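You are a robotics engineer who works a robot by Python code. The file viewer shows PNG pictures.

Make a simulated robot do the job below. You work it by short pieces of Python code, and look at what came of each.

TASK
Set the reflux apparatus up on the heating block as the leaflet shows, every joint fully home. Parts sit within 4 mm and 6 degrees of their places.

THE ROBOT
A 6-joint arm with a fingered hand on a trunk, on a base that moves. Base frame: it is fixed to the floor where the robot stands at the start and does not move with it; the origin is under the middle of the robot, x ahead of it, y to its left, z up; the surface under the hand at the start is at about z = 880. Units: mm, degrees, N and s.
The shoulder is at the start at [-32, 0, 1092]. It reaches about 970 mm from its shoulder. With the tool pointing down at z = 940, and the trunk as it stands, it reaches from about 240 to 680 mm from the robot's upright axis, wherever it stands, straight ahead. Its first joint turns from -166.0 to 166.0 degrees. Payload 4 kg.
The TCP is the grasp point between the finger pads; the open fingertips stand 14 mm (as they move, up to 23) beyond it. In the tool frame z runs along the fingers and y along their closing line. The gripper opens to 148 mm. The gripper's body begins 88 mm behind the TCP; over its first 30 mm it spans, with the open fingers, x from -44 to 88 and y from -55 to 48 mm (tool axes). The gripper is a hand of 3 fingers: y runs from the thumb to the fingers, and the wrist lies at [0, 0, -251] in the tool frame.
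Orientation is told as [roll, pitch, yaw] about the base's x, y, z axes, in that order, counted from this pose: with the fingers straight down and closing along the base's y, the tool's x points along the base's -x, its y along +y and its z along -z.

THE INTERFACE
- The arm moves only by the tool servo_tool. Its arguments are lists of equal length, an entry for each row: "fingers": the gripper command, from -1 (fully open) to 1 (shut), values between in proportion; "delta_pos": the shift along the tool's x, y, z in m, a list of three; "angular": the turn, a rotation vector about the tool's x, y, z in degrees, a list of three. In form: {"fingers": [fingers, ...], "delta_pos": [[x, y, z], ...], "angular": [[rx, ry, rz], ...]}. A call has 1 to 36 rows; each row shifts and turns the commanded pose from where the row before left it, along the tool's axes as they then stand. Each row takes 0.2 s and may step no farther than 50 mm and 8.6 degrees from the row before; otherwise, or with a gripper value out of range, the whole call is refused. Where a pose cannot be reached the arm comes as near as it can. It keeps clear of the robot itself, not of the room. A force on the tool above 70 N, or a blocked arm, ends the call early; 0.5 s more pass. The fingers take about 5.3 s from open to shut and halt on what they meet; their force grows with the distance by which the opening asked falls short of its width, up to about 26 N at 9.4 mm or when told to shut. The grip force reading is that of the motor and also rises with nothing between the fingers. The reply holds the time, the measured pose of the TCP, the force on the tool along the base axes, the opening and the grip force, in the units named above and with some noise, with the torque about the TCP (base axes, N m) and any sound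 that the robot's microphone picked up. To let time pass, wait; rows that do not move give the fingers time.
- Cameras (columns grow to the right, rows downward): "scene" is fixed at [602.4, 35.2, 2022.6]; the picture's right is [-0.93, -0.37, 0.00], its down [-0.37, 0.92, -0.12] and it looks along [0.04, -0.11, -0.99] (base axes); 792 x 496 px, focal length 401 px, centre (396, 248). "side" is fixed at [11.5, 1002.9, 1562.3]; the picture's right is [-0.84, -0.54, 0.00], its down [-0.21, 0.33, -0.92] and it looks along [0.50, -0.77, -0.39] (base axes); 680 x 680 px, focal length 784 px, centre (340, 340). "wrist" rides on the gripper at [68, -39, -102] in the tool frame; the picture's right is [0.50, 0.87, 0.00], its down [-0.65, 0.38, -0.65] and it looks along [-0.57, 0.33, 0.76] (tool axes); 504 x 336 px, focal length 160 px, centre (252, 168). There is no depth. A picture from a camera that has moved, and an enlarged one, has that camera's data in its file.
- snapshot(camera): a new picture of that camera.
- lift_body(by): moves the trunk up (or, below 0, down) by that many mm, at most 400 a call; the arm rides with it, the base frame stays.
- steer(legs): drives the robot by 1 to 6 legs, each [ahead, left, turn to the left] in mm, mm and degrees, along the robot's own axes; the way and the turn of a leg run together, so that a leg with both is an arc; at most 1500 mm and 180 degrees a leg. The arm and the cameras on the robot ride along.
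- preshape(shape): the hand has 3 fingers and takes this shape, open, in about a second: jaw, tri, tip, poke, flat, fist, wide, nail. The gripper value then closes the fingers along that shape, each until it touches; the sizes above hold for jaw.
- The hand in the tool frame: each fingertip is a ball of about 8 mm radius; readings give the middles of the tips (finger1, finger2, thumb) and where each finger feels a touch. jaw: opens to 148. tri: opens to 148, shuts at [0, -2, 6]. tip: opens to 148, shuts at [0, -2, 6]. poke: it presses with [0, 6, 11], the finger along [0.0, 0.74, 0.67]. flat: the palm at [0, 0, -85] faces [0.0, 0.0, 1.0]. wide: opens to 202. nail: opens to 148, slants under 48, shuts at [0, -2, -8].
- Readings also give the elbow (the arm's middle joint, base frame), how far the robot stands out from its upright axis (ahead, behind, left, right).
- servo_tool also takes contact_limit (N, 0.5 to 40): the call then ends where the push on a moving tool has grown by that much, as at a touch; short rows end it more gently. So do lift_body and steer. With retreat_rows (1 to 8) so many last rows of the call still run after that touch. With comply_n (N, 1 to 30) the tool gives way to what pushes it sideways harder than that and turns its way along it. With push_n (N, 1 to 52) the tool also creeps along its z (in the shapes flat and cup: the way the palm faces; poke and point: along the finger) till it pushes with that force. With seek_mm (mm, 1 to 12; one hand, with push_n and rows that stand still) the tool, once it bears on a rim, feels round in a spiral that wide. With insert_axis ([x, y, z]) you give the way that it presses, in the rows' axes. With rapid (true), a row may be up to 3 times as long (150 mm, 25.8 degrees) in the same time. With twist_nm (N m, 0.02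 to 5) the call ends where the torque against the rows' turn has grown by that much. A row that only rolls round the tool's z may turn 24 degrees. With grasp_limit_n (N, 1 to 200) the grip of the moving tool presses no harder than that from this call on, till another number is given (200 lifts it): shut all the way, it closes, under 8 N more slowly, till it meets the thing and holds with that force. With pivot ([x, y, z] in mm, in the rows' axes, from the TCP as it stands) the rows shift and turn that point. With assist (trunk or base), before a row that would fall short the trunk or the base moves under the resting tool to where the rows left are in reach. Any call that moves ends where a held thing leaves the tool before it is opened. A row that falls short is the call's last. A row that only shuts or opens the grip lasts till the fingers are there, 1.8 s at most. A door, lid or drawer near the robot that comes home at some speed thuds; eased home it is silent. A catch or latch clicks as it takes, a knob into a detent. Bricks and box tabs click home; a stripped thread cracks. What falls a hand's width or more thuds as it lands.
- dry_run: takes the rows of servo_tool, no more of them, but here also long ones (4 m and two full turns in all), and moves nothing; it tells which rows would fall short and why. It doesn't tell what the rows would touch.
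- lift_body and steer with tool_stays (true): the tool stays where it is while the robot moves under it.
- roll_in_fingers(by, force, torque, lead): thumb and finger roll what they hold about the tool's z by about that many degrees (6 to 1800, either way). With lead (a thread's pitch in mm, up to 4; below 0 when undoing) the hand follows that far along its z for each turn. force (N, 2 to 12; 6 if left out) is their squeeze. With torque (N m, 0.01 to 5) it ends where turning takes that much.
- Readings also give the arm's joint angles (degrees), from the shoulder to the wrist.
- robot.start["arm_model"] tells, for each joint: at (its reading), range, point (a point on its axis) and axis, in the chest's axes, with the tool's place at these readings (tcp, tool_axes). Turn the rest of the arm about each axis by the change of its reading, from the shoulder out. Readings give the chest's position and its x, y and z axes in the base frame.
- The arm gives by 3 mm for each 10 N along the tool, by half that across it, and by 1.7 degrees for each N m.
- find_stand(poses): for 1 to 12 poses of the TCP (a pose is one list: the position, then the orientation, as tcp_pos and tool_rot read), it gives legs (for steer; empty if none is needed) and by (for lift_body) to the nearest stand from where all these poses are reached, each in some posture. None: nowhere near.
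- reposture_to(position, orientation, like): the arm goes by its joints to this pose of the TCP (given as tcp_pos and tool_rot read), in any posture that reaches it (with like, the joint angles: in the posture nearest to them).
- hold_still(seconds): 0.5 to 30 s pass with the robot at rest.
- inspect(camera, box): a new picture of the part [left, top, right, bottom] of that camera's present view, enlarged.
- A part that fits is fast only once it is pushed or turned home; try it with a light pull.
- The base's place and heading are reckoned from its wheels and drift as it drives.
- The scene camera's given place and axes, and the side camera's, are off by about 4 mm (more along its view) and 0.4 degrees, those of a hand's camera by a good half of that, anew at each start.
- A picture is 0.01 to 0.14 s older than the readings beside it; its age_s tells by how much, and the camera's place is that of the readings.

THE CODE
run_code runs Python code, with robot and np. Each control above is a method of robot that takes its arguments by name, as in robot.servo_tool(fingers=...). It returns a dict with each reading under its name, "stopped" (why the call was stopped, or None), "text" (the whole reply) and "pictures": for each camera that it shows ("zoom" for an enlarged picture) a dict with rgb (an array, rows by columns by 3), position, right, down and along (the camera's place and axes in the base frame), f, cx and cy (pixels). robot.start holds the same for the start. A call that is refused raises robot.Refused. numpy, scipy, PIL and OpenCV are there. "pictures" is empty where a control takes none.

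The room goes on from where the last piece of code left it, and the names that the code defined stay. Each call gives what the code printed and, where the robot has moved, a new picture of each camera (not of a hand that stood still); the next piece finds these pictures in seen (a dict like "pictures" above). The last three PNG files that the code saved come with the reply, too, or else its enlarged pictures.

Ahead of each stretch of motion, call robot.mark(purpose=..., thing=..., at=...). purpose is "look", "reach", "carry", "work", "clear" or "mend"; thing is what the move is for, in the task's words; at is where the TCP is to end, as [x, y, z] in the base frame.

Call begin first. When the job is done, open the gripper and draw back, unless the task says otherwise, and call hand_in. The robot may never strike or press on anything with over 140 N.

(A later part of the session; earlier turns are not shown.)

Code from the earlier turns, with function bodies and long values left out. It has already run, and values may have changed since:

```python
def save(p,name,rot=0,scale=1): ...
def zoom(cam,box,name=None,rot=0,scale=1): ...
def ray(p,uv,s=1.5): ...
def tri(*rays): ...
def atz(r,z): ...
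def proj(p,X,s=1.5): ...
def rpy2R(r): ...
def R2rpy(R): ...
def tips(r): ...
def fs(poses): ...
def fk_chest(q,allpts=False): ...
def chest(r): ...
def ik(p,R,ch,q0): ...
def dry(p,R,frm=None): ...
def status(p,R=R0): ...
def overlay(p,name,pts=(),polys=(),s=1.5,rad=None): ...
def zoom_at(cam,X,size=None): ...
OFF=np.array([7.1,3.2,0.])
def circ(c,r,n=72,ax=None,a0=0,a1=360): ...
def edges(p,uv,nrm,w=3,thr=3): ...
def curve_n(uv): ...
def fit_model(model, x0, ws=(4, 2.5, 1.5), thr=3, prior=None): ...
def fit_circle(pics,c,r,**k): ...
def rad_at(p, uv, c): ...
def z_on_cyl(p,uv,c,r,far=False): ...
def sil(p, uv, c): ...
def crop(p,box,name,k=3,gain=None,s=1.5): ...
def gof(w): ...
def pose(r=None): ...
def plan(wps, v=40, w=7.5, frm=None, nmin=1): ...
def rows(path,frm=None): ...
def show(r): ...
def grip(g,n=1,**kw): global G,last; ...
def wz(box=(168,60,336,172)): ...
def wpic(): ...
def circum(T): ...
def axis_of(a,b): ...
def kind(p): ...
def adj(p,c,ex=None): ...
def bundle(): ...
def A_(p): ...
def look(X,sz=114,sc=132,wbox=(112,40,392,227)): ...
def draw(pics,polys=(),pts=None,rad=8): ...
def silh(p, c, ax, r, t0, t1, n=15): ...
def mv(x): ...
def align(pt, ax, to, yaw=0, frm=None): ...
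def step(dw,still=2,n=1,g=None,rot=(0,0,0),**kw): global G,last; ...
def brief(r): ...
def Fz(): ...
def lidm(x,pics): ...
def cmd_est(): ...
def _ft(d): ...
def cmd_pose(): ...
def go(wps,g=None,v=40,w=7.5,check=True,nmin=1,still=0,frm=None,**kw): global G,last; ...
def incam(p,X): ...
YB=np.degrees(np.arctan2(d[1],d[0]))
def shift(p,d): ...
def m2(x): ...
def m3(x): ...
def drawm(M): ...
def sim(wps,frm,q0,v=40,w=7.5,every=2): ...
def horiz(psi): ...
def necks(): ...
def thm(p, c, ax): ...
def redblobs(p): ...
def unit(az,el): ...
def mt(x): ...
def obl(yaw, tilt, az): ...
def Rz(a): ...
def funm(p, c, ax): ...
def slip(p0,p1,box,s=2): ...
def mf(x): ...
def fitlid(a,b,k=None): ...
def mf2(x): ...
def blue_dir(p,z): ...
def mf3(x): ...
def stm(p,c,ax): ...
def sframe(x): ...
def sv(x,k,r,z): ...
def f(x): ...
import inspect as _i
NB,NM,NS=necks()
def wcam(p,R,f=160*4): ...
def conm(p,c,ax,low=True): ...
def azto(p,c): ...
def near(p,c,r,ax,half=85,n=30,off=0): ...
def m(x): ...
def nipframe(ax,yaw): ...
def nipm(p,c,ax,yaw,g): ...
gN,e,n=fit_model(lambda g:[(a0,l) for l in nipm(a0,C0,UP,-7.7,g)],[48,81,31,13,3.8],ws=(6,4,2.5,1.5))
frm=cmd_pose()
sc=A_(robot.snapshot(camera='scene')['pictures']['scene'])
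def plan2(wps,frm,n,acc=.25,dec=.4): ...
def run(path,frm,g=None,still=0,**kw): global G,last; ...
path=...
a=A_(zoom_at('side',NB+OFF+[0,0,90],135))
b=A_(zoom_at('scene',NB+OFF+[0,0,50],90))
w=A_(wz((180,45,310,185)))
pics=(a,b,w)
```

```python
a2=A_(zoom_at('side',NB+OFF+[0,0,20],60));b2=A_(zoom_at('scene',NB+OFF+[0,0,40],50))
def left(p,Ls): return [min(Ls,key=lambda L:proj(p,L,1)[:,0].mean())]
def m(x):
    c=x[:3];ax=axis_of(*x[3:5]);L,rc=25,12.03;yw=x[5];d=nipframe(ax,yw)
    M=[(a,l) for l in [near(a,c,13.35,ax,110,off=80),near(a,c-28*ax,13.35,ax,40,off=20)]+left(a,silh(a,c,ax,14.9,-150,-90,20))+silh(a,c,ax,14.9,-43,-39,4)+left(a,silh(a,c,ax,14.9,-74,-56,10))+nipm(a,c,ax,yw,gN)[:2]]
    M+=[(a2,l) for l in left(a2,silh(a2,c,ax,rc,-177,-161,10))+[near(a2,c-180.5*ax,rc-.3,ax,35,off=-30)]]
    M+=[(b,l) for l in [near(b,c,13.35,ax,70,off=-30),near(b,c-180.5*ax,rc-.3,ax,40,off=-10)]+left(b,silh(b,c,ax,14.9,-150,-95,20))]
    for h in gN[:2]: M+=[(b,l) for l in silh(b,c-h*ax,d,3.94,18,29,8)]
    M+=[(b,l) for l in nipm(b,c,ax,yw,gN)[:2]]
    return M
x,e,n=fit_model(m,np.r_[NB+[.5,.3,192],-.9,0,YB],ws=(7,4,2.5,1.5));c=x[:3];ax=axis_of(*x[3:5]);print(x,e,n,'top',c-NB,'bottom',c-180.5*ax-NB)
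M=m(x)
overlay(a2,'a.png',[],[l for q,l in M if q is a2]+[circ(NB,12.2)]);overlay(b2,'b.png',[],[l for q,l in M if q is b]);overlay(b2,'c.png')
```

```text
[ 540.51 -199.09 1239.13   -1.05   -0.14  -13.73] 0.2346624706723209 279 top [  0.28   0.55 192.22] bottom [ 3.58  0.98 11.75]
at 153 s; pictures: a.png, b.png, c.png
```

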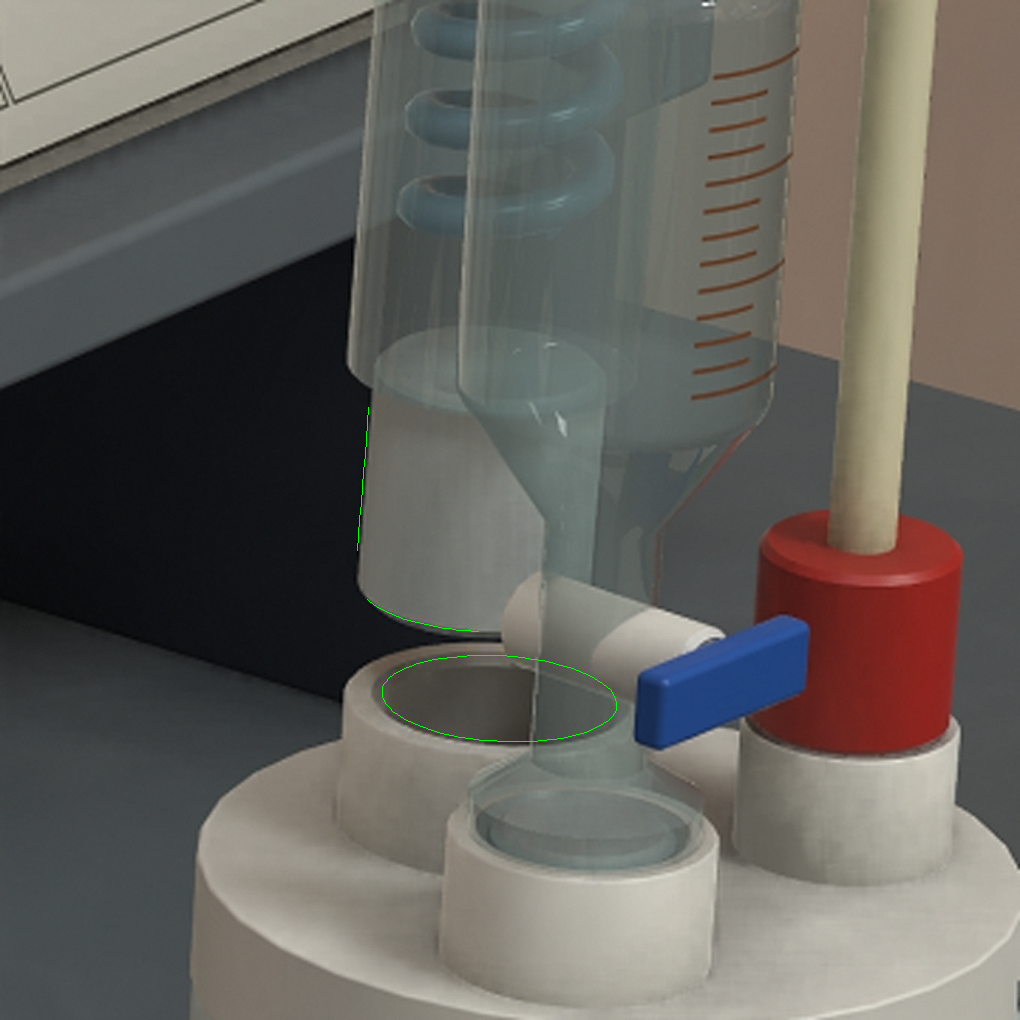

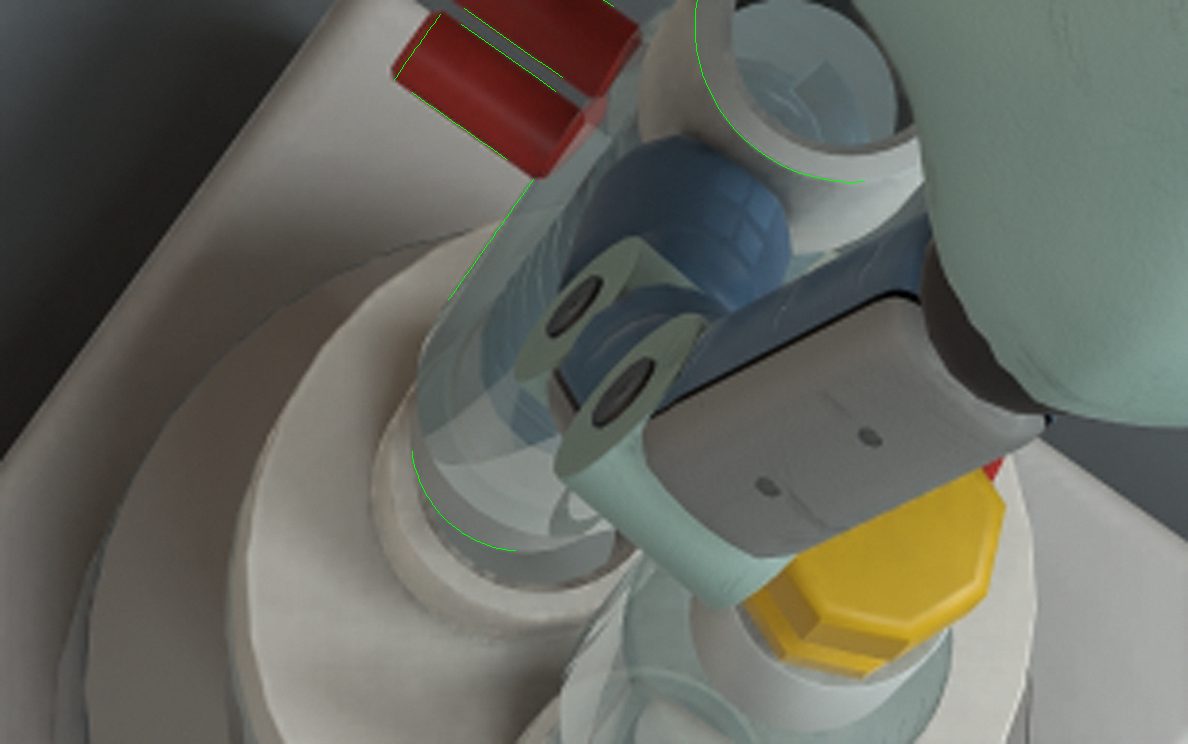

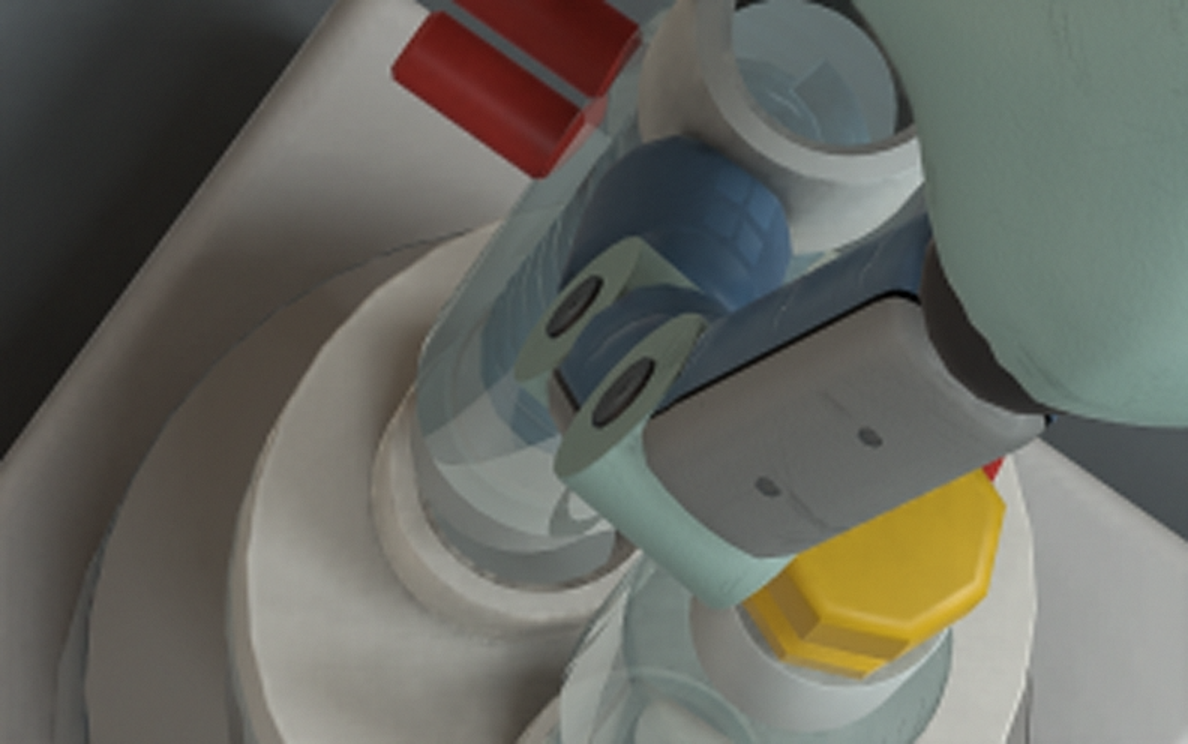

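```python
frm=cmd_pose()
Pp,Rp=align(c-180.5*ax,ax,NB+[0,0,4.5],YB-x[5],frm)
go([(Pp,Rp)],v=3,frm=frm,still=1,contact_limit=4)
def grab():
    global a,b,a2,b2
    a=A_(zoom_at('side',NB+OFF+[0,0,90],135));b=A_(zoom_at('scene',NB+OFF+[0,0,50],90));a2=A_(zoom_at('side',NB+OFF+[0,0,20],60));b2=A_(zoom_at('scene',NB+OFF+[0,0,40],50))
grab()
x,e,n=fit_model(m,np.r_[NB+[0,0,185],0,0,YB],ws=(7,4,2.5,1.5));c=x[:3];ax=axis_of(*x[3:5]);print(x,e,n,'top',c-NB,'bottom',c-180.5*ax-NB)
M=m(x)
overlay(a2,'a.png',[],[l for q,l in M if q is a2]+[circ(NB,12.2)]);overlay(b2,'b.png',[],[l for q,l in M if q is b])
```

```text
time_s: 154.1 | tcp_pos: [539.2, -202.9, 1224.2] | tool_rot: [14.6, -5.6, -75.8] | ft_force: [-0.3, -0.2, -0.9] | wrist_torque: [0.0, -0.01, 0.0] | grip_width: 24.4 | finger_force: 10.2 | fingertips: [[17.2, 9.4, 5.3], [-14.9, 9.3, 4.5], [-0.4, -19.0, 4.5]] | touch: [[13.6, 8.4, 4.9], [-10.1, 6.8, 5.6], [2.1, -14.1, 6.4]] | joint angles: [57.5, 23.0, 0.0, 75.3, 16.3, 70.3, -76.6] | joints allow a turn about the tool's z of: [240.0, -90.0]
[ 540.66 -199.47 1232.53   -0.52   -0.01  -13.53] 0.2465195594508297 248 top [  0.43   0.16 185.62] bottom [2.08 0.2  5.12]
at 154 s; pictures: scene, wrist, side, a.png, b.png
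```

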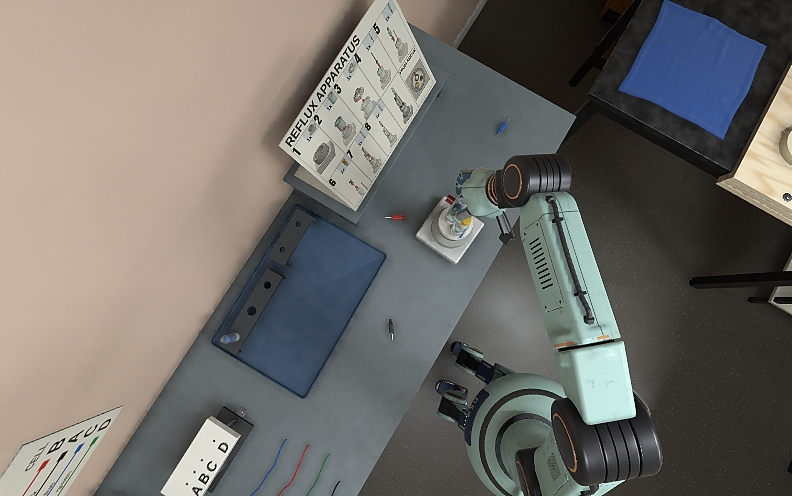

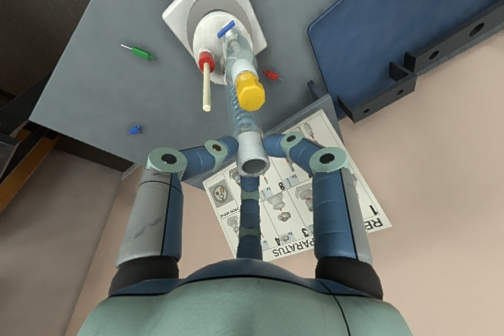

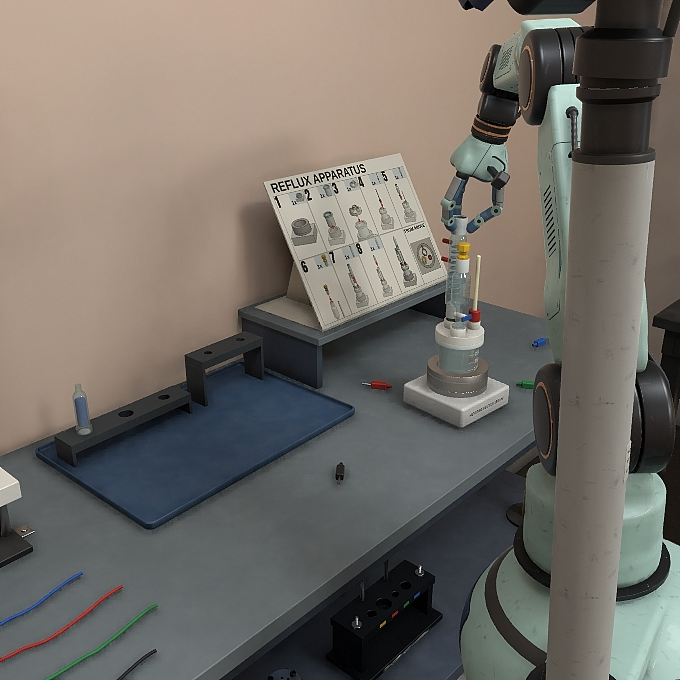

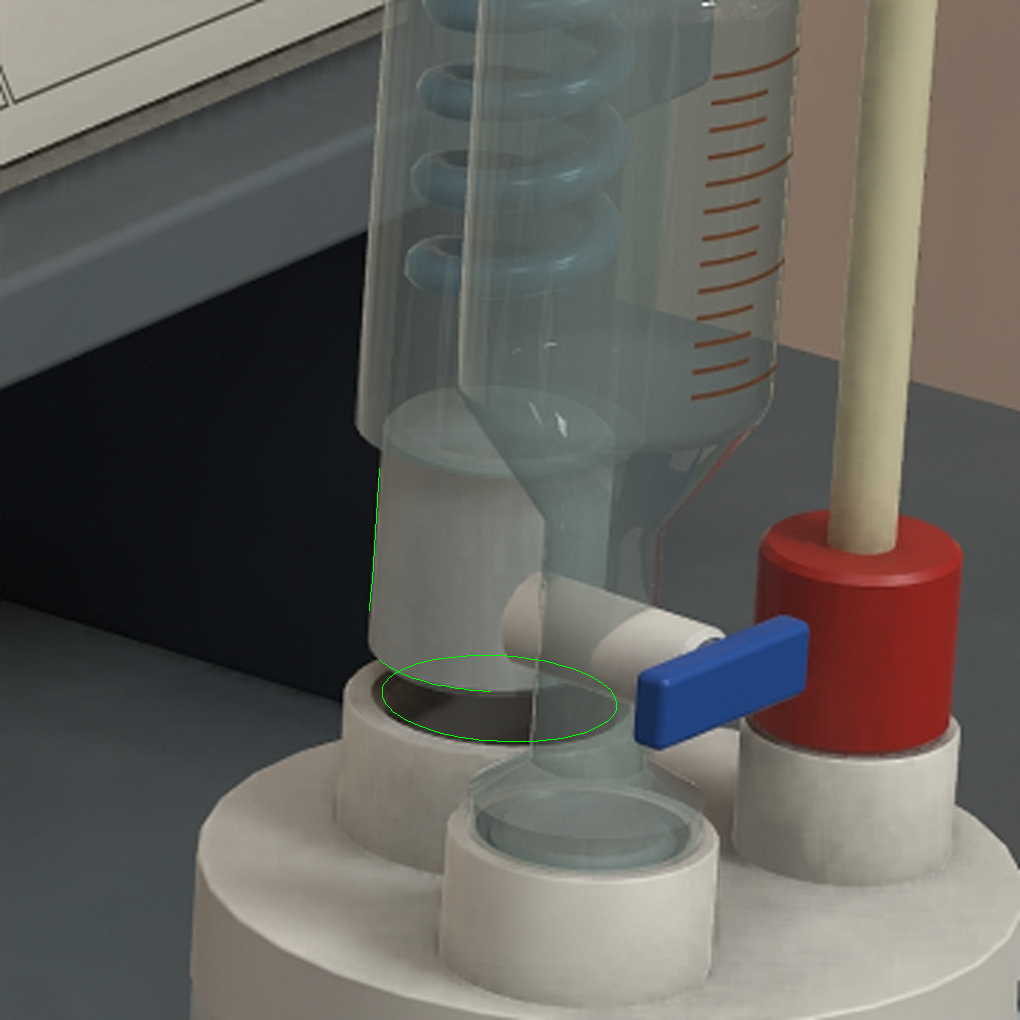

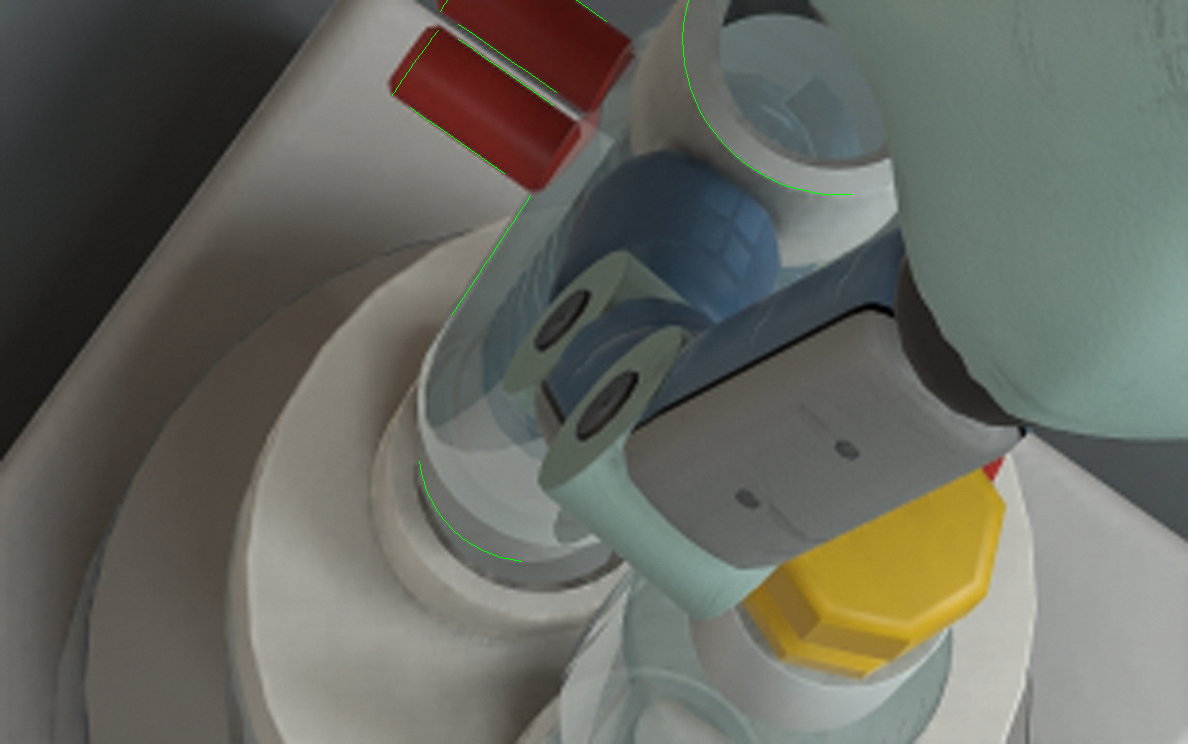

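```python
frm=cmd_pose();print(frm[0],R2rpy(frm[1]))
Pp,Rp=align(c-180.5*ax,ax,NB+[-.3,0,3],0,frm)
r=go([(Pp,Rp),(Pp+[0,0,-31],Rp)],v=3,frm=frm,still=2,contact_limit=5)
grab();w=A_(wz((180,45,310,185)));pics=(a,b,w)
draw(pics,[circ(NB,14.9),circ(NB+[0,0,155.5],13.35)],pts=[])
```

```text
[ 538.12 -202.55 1224.58] [ 14.25  -5.45 -75.9 ]
time_s: 155.7 | tcp_pos: [537.5, -202.3, 1219.6] | tool_rot: [13.9, -5.3, -75.8] | ft_force: [0.0, -1.3, 2.2] | wrist_torque: [-0.03, -0.01, -0.04] | grip_width: 24.7 | finger_force: 9.9 | fingertips: [[16.7, 10.9, 4.7], [-16.3, 9.7, 5.5], [0.5, -18.1, 5.4]] | touch: [[13.3, 7.7, 4.9], [-9.3, 8.2, 4.9], [2.2, -13.3, 5.3]] | joint angles: [57.4, 23.4, 0.0, 75.4, 15.9, 70.4, -76.4] | joints allow a turn about the tool's z of: [240.0, -90.0] | stopped in row 5: the force on the tool changed by as much as was asked; the commanded pose now lies on the row's line, as far along as the tool got
at 156 s; pictures: scene, wrist, side, a.png, b.png, c.png
```

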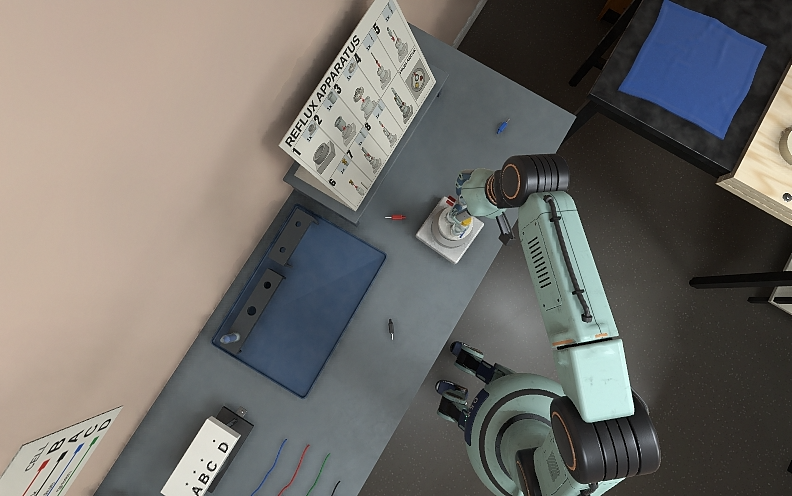

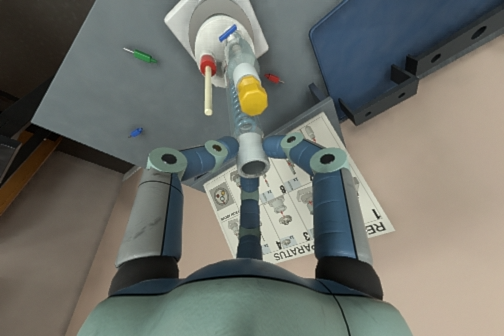

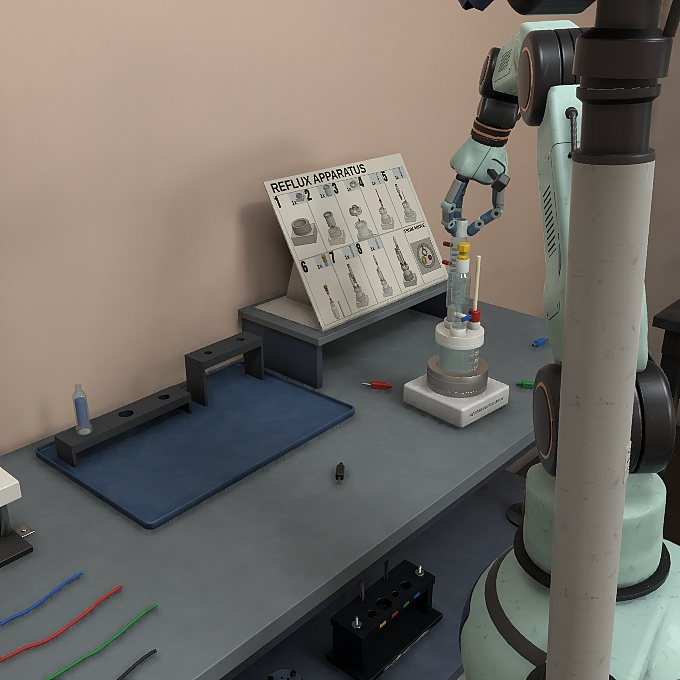

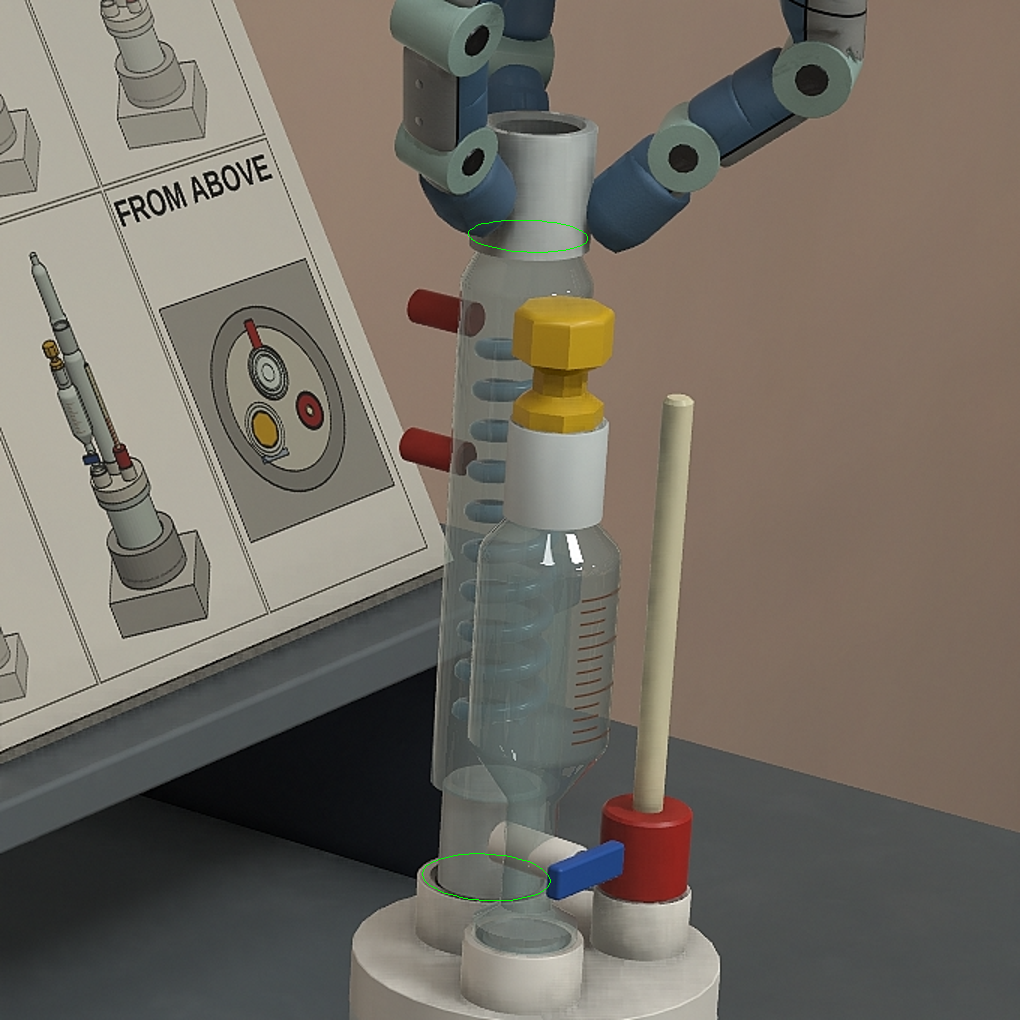

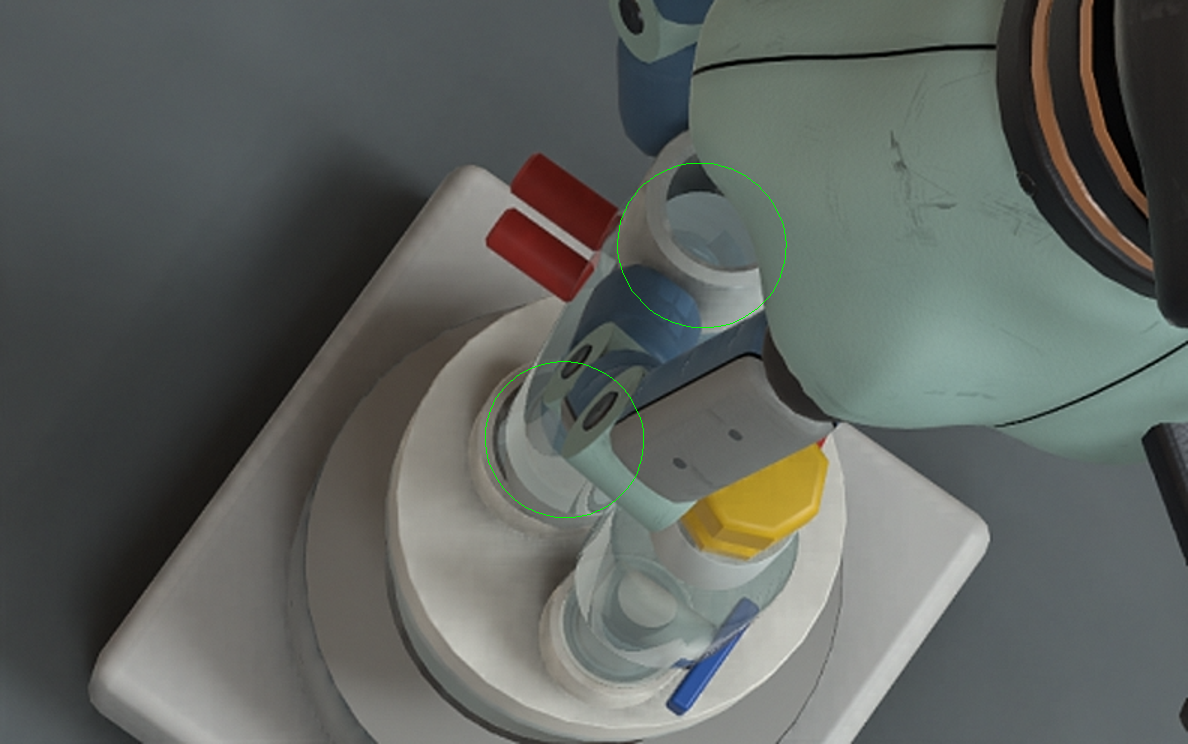

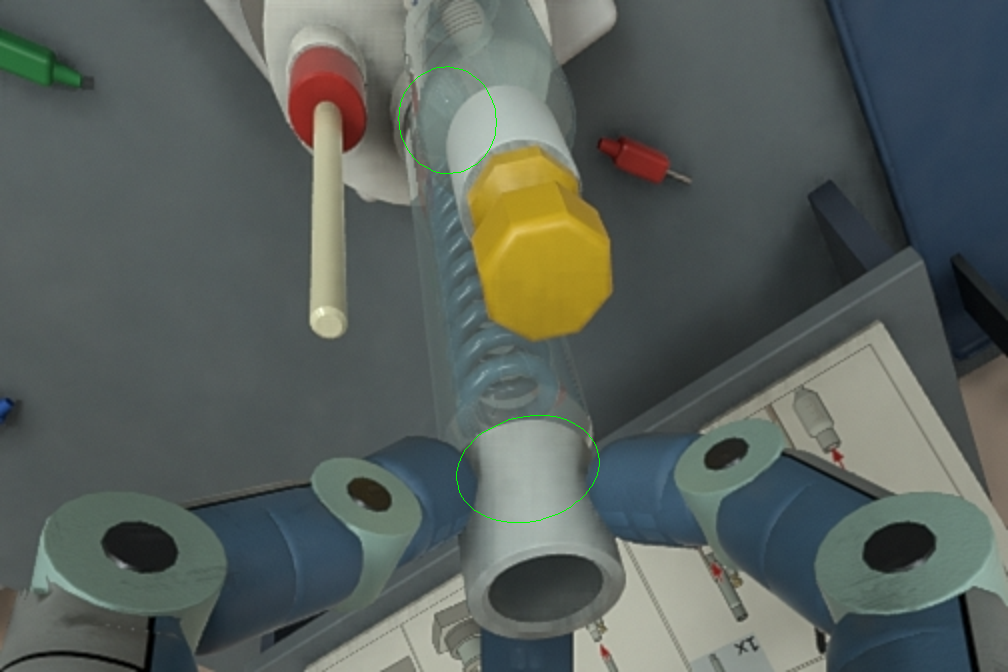

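```python
x,e,n=fit_model(m,np.r_[NB+[-.8,0,180.3],.3,-.3,YB],ws=(7,4,2.5,1.5));c=x[:3];ax=axis_of(*x[3:5]);print(x,e,n,'top',c-NB,'bottom',c-180.5*ax-NB)
M=m(x)
overlay(a2,'a.png',[],[l for q,l in M if q is a2]);overlay(b2,'b.png',[],[l for q,l in M if q is b]);overlay(b2,'c.png')
frm=cmd_pose();print(frm[0],R2rpy(frm[1]))
```

```text
[ 540.07 -200.26 1228.16    0.39   -0.68  -12.6 ] 0.37469111931324117 186 top [ -0.17  -0.63 181.25] bottom [-1.39  1.52  0.77]
[ 537.09 -203.12 1218.75] [ 13.73  -5.35 -75.86]
at 156 s; pictures: scene, wrist, side, a.png, b.png, c.png
```

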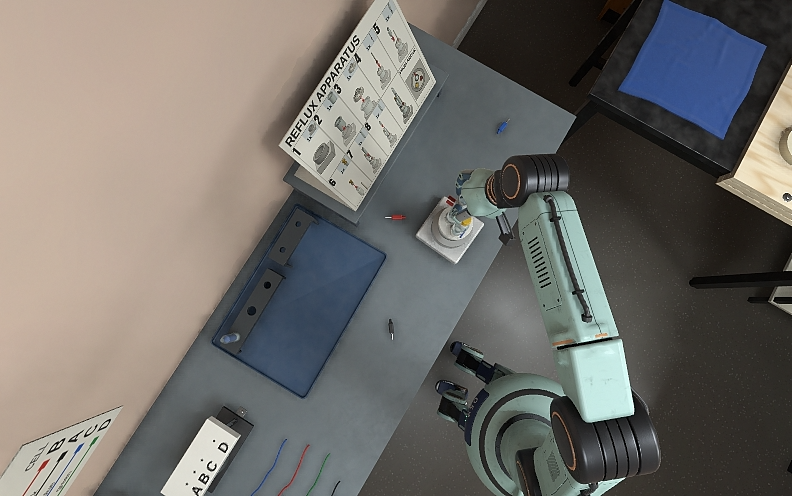

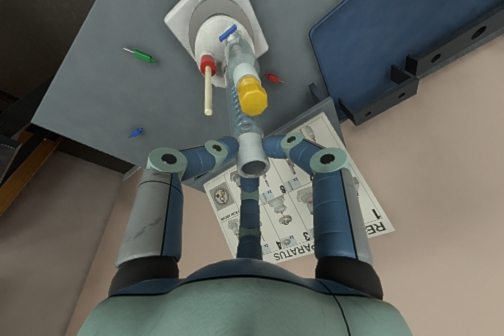

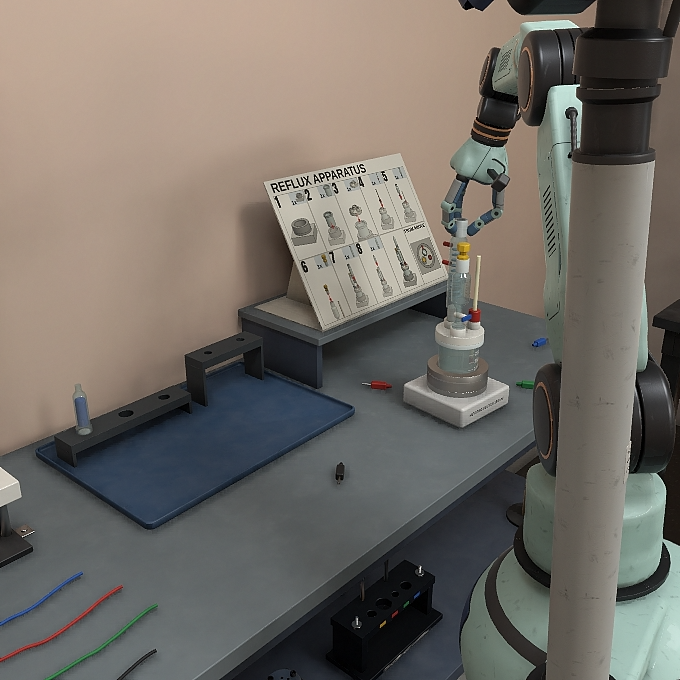

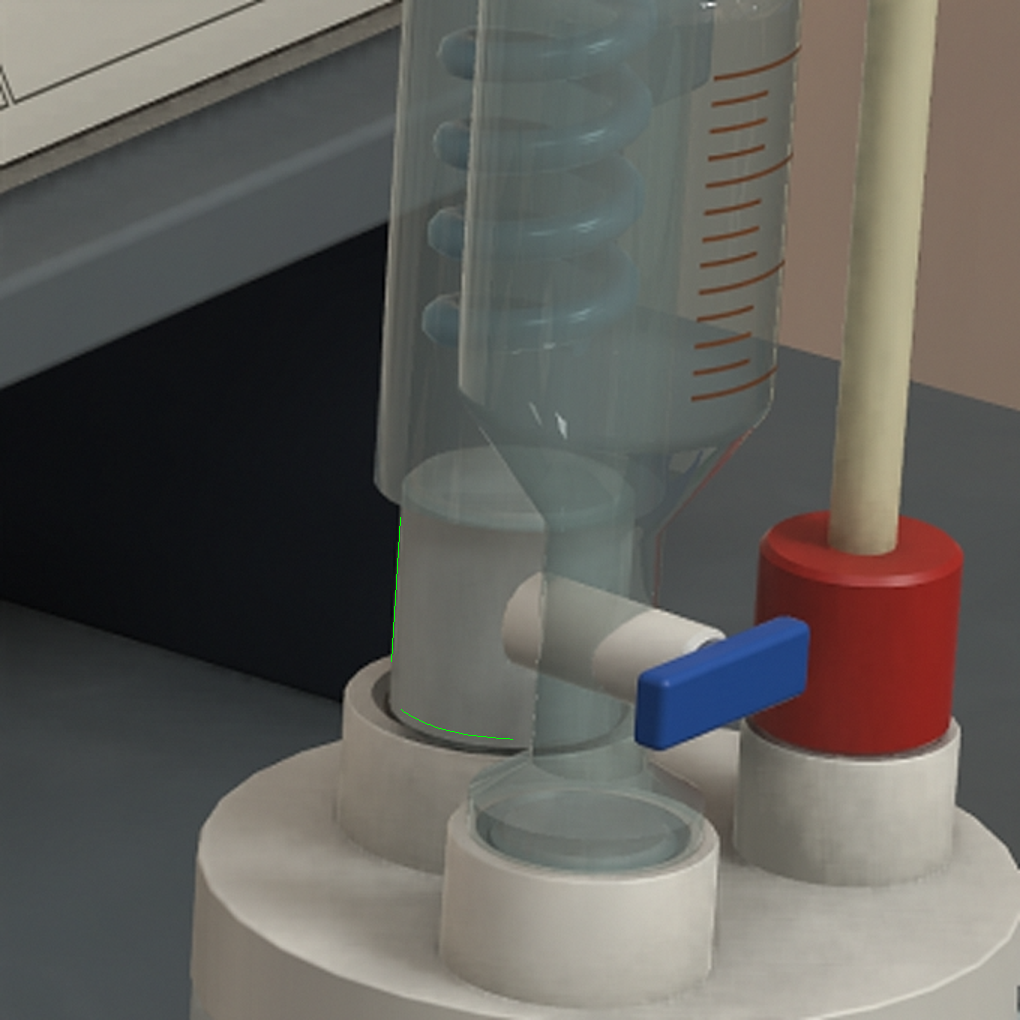

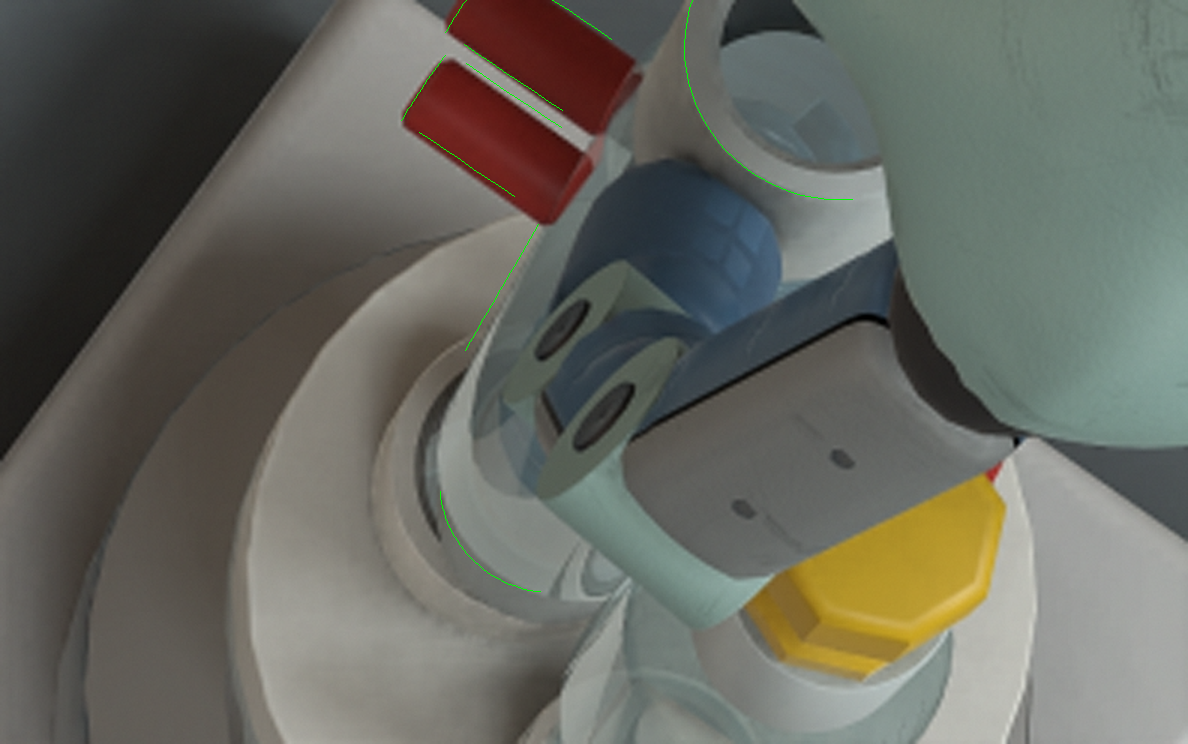

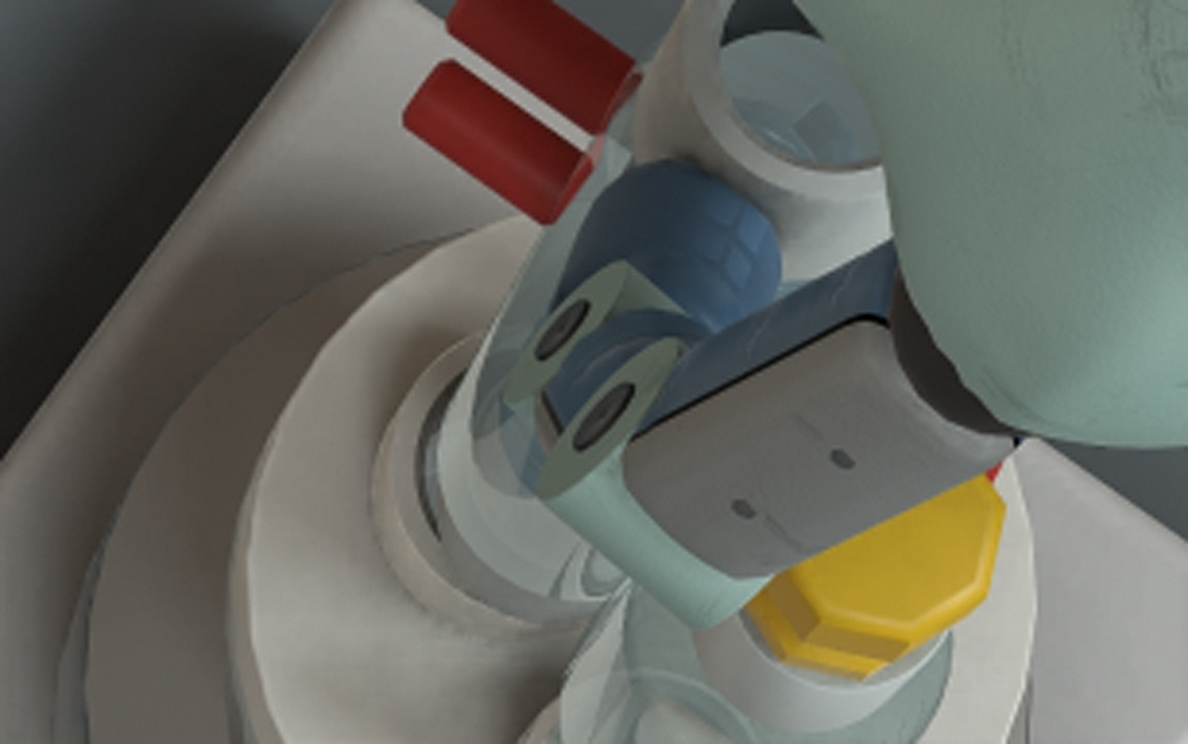

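```python
step([1.4,-0.9,2.2],still=2,n=1)
grab()
x,e,n=fit_model(m,np.r_[NB+[.5,-.8,182.3],.3,-.3,YB],ws=(8,5,2.5,1.5));c=x[:3];ax=axis_of(*x[3:5]);print(x,e,n,'top',c-NB,'bottom',c-180.5*ax-NB)
M=m(x)
overlay(a2,'a.png',[],[l for q,l in M if q is a2]+[circ(NB,12.2)]);overlay(b2,'b.png',[],[l for q,l in M if q is b]);overlay(b2,'c.png')
```

```text
156.6 [538.2, -204.5, 1222.6] [13.9, -5.2, -75.8] F [0.03, 0.2, -0.81] M [0.0, 0.01, 0.0] w 23.4 9.7 []
[ 540.59 -201.05 1228.9    -0.9    -1.05  -10.12] 0.44622976389571534 221 top [  0.36  -1.42 181.99] bottom [3.19 1.89 1.54]
at 157 s; pictures: scene, wrist, side, a.png, b.png, c.png
```

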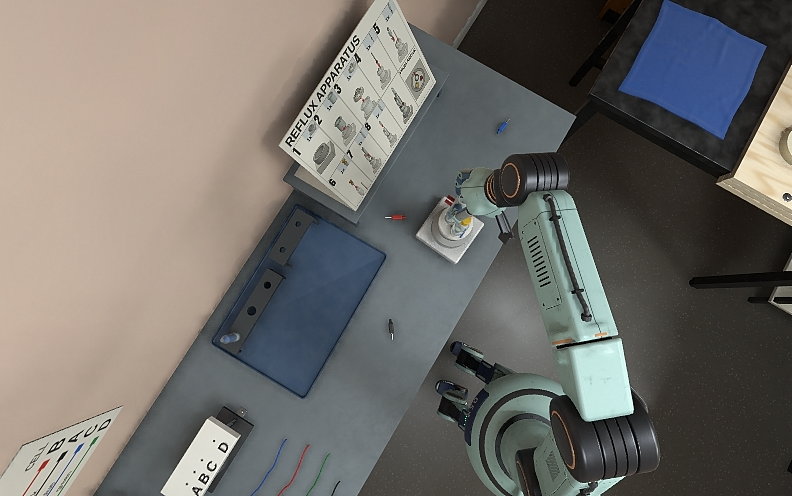

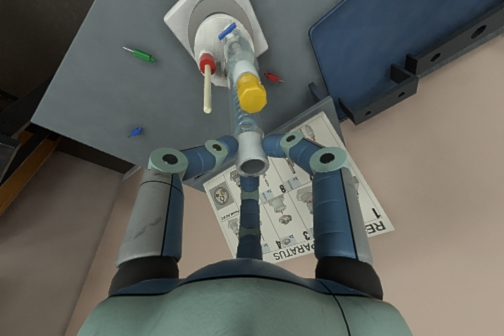

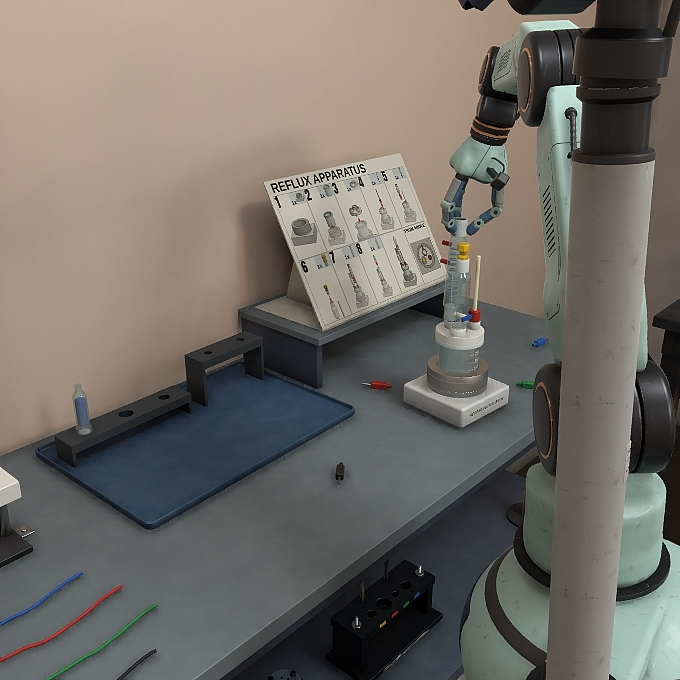

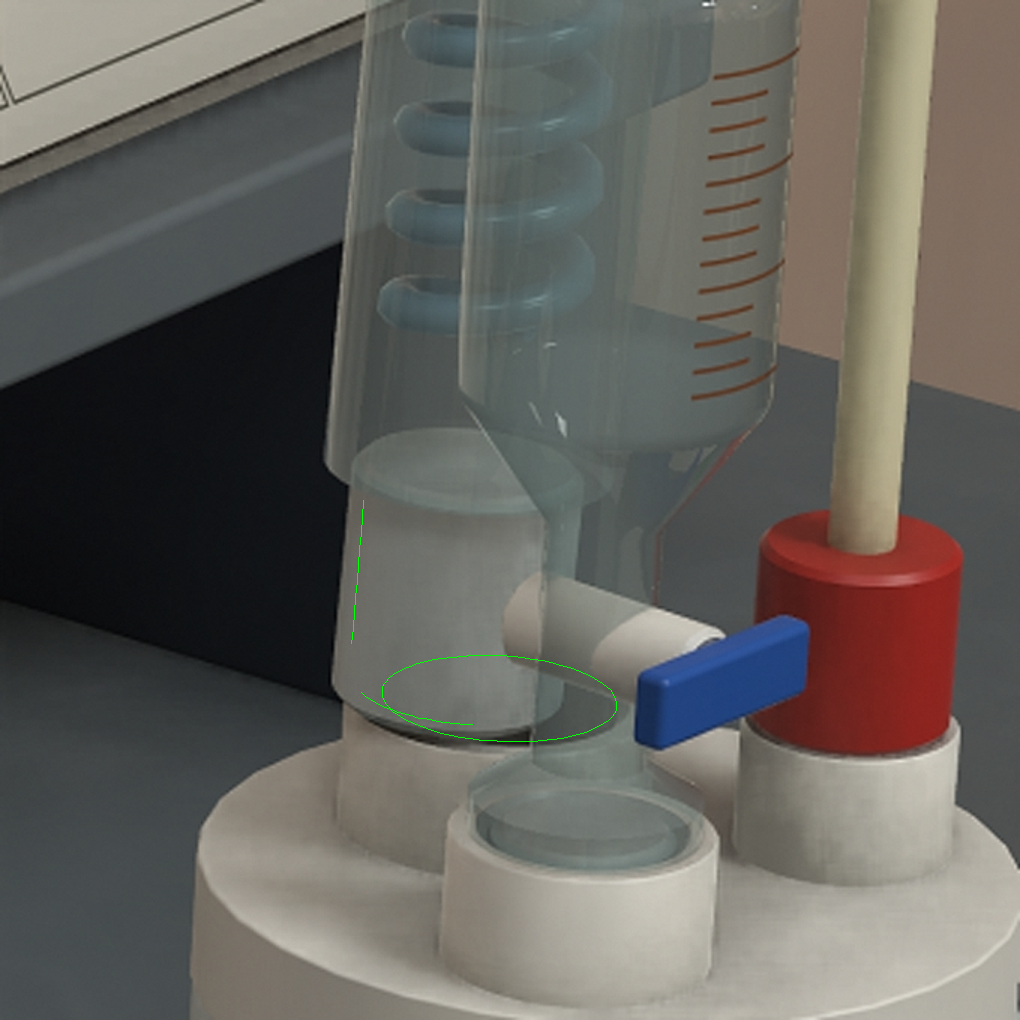

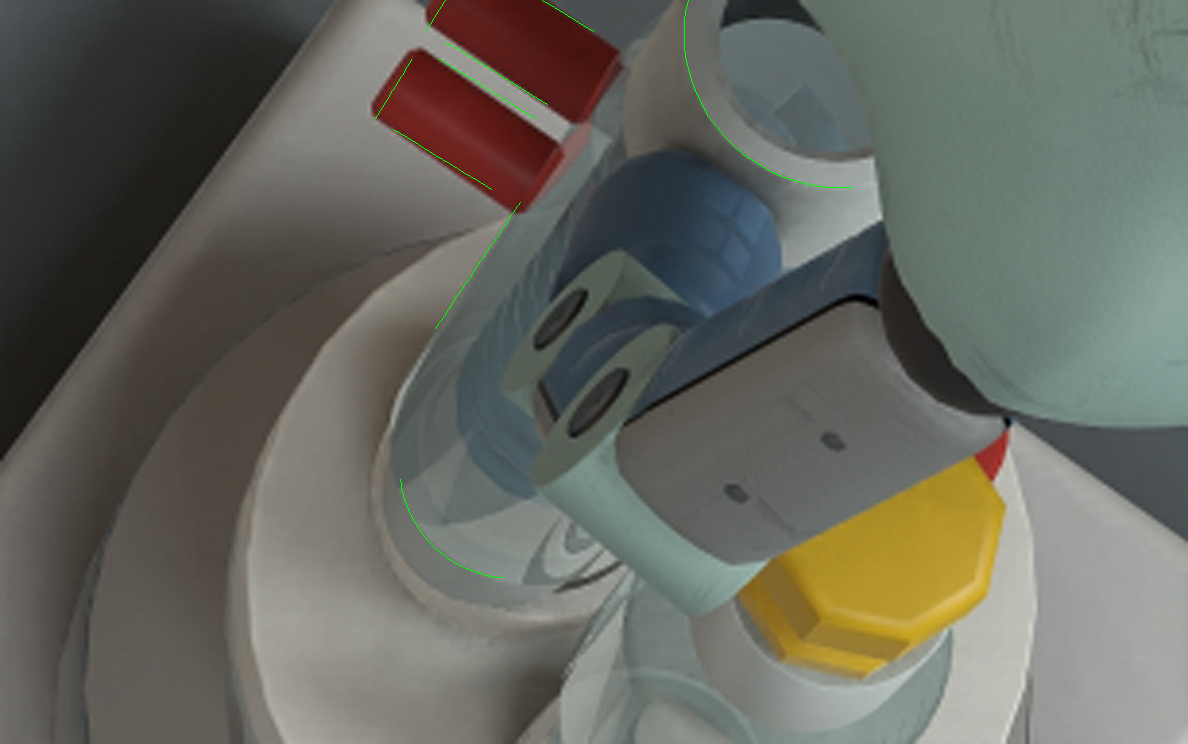

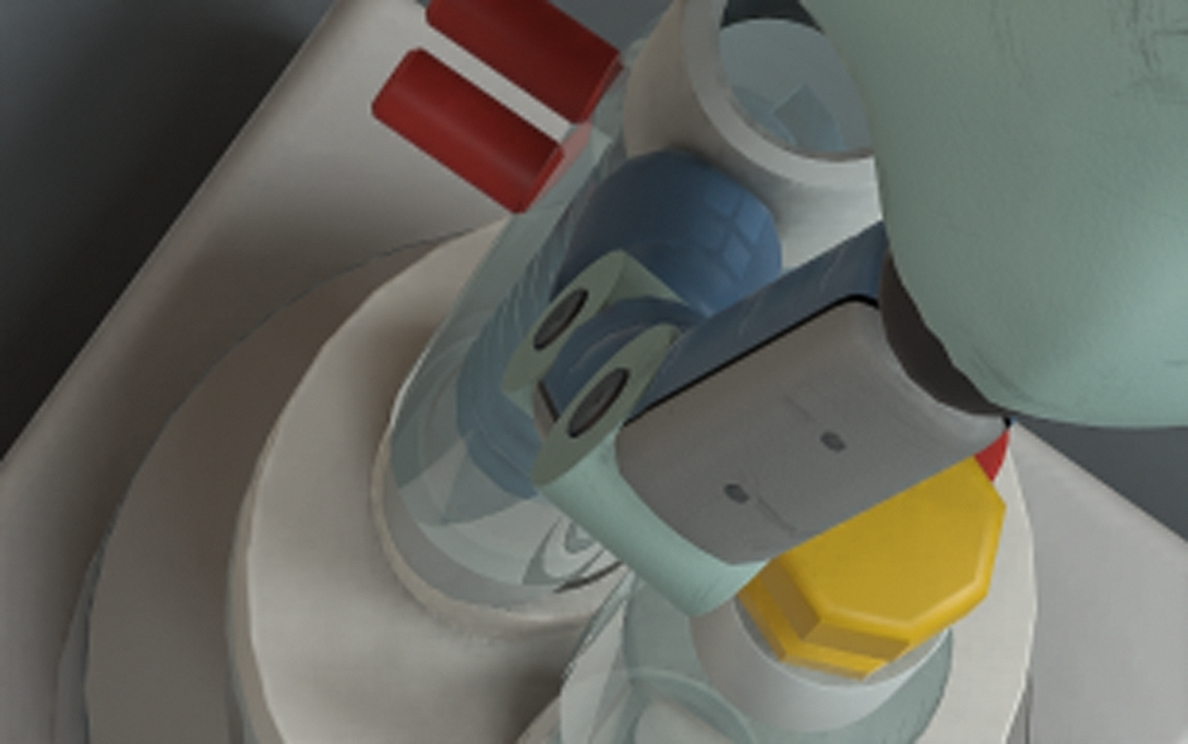

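```python
def refit(x0):
    global x,c,ax
    grab();best=None
    for da,db in ((0,0),(.4,0),(-.4,0),(0,.4),(0,-.4)):
        r_=fit_model(m,np.array(x0)+[0,0,0,da,db,0],ws=(7,4,2.5,1.5))
        if best is None or r_[2]/(r_[1]+.3)>best[2]/(best[1]+.3): best=r_
    x,e,n=best;c=x[:3];ax=axis_of(*x[3:5]);print(x,e,n,'top',c-NB,'bottom',c-180.5*ax-NB)
    M=m(x)
    overlay(a2,'a.png',[],[l for q,l in M if q is a2]+[circ(NB,12.2)]);overlay(b2,'b.png',[],[l for q,l in M if q is b]);overlay(a,'c.png',[],[l for q,l in M if q is a])
refit(np.r_[NB+[.4,-1.3,182.3],-1.4,-1.2,YB])
```

```text
[ 540.66 -200.95 1228.99   -1.02   -2.14  -13.08] 0.2615632174799495 288 top [  0.42  -1.32 182.08] bottom [3.65 5.43 1.74]
at 157 s; pictures: a.png, b.png, c.png
```

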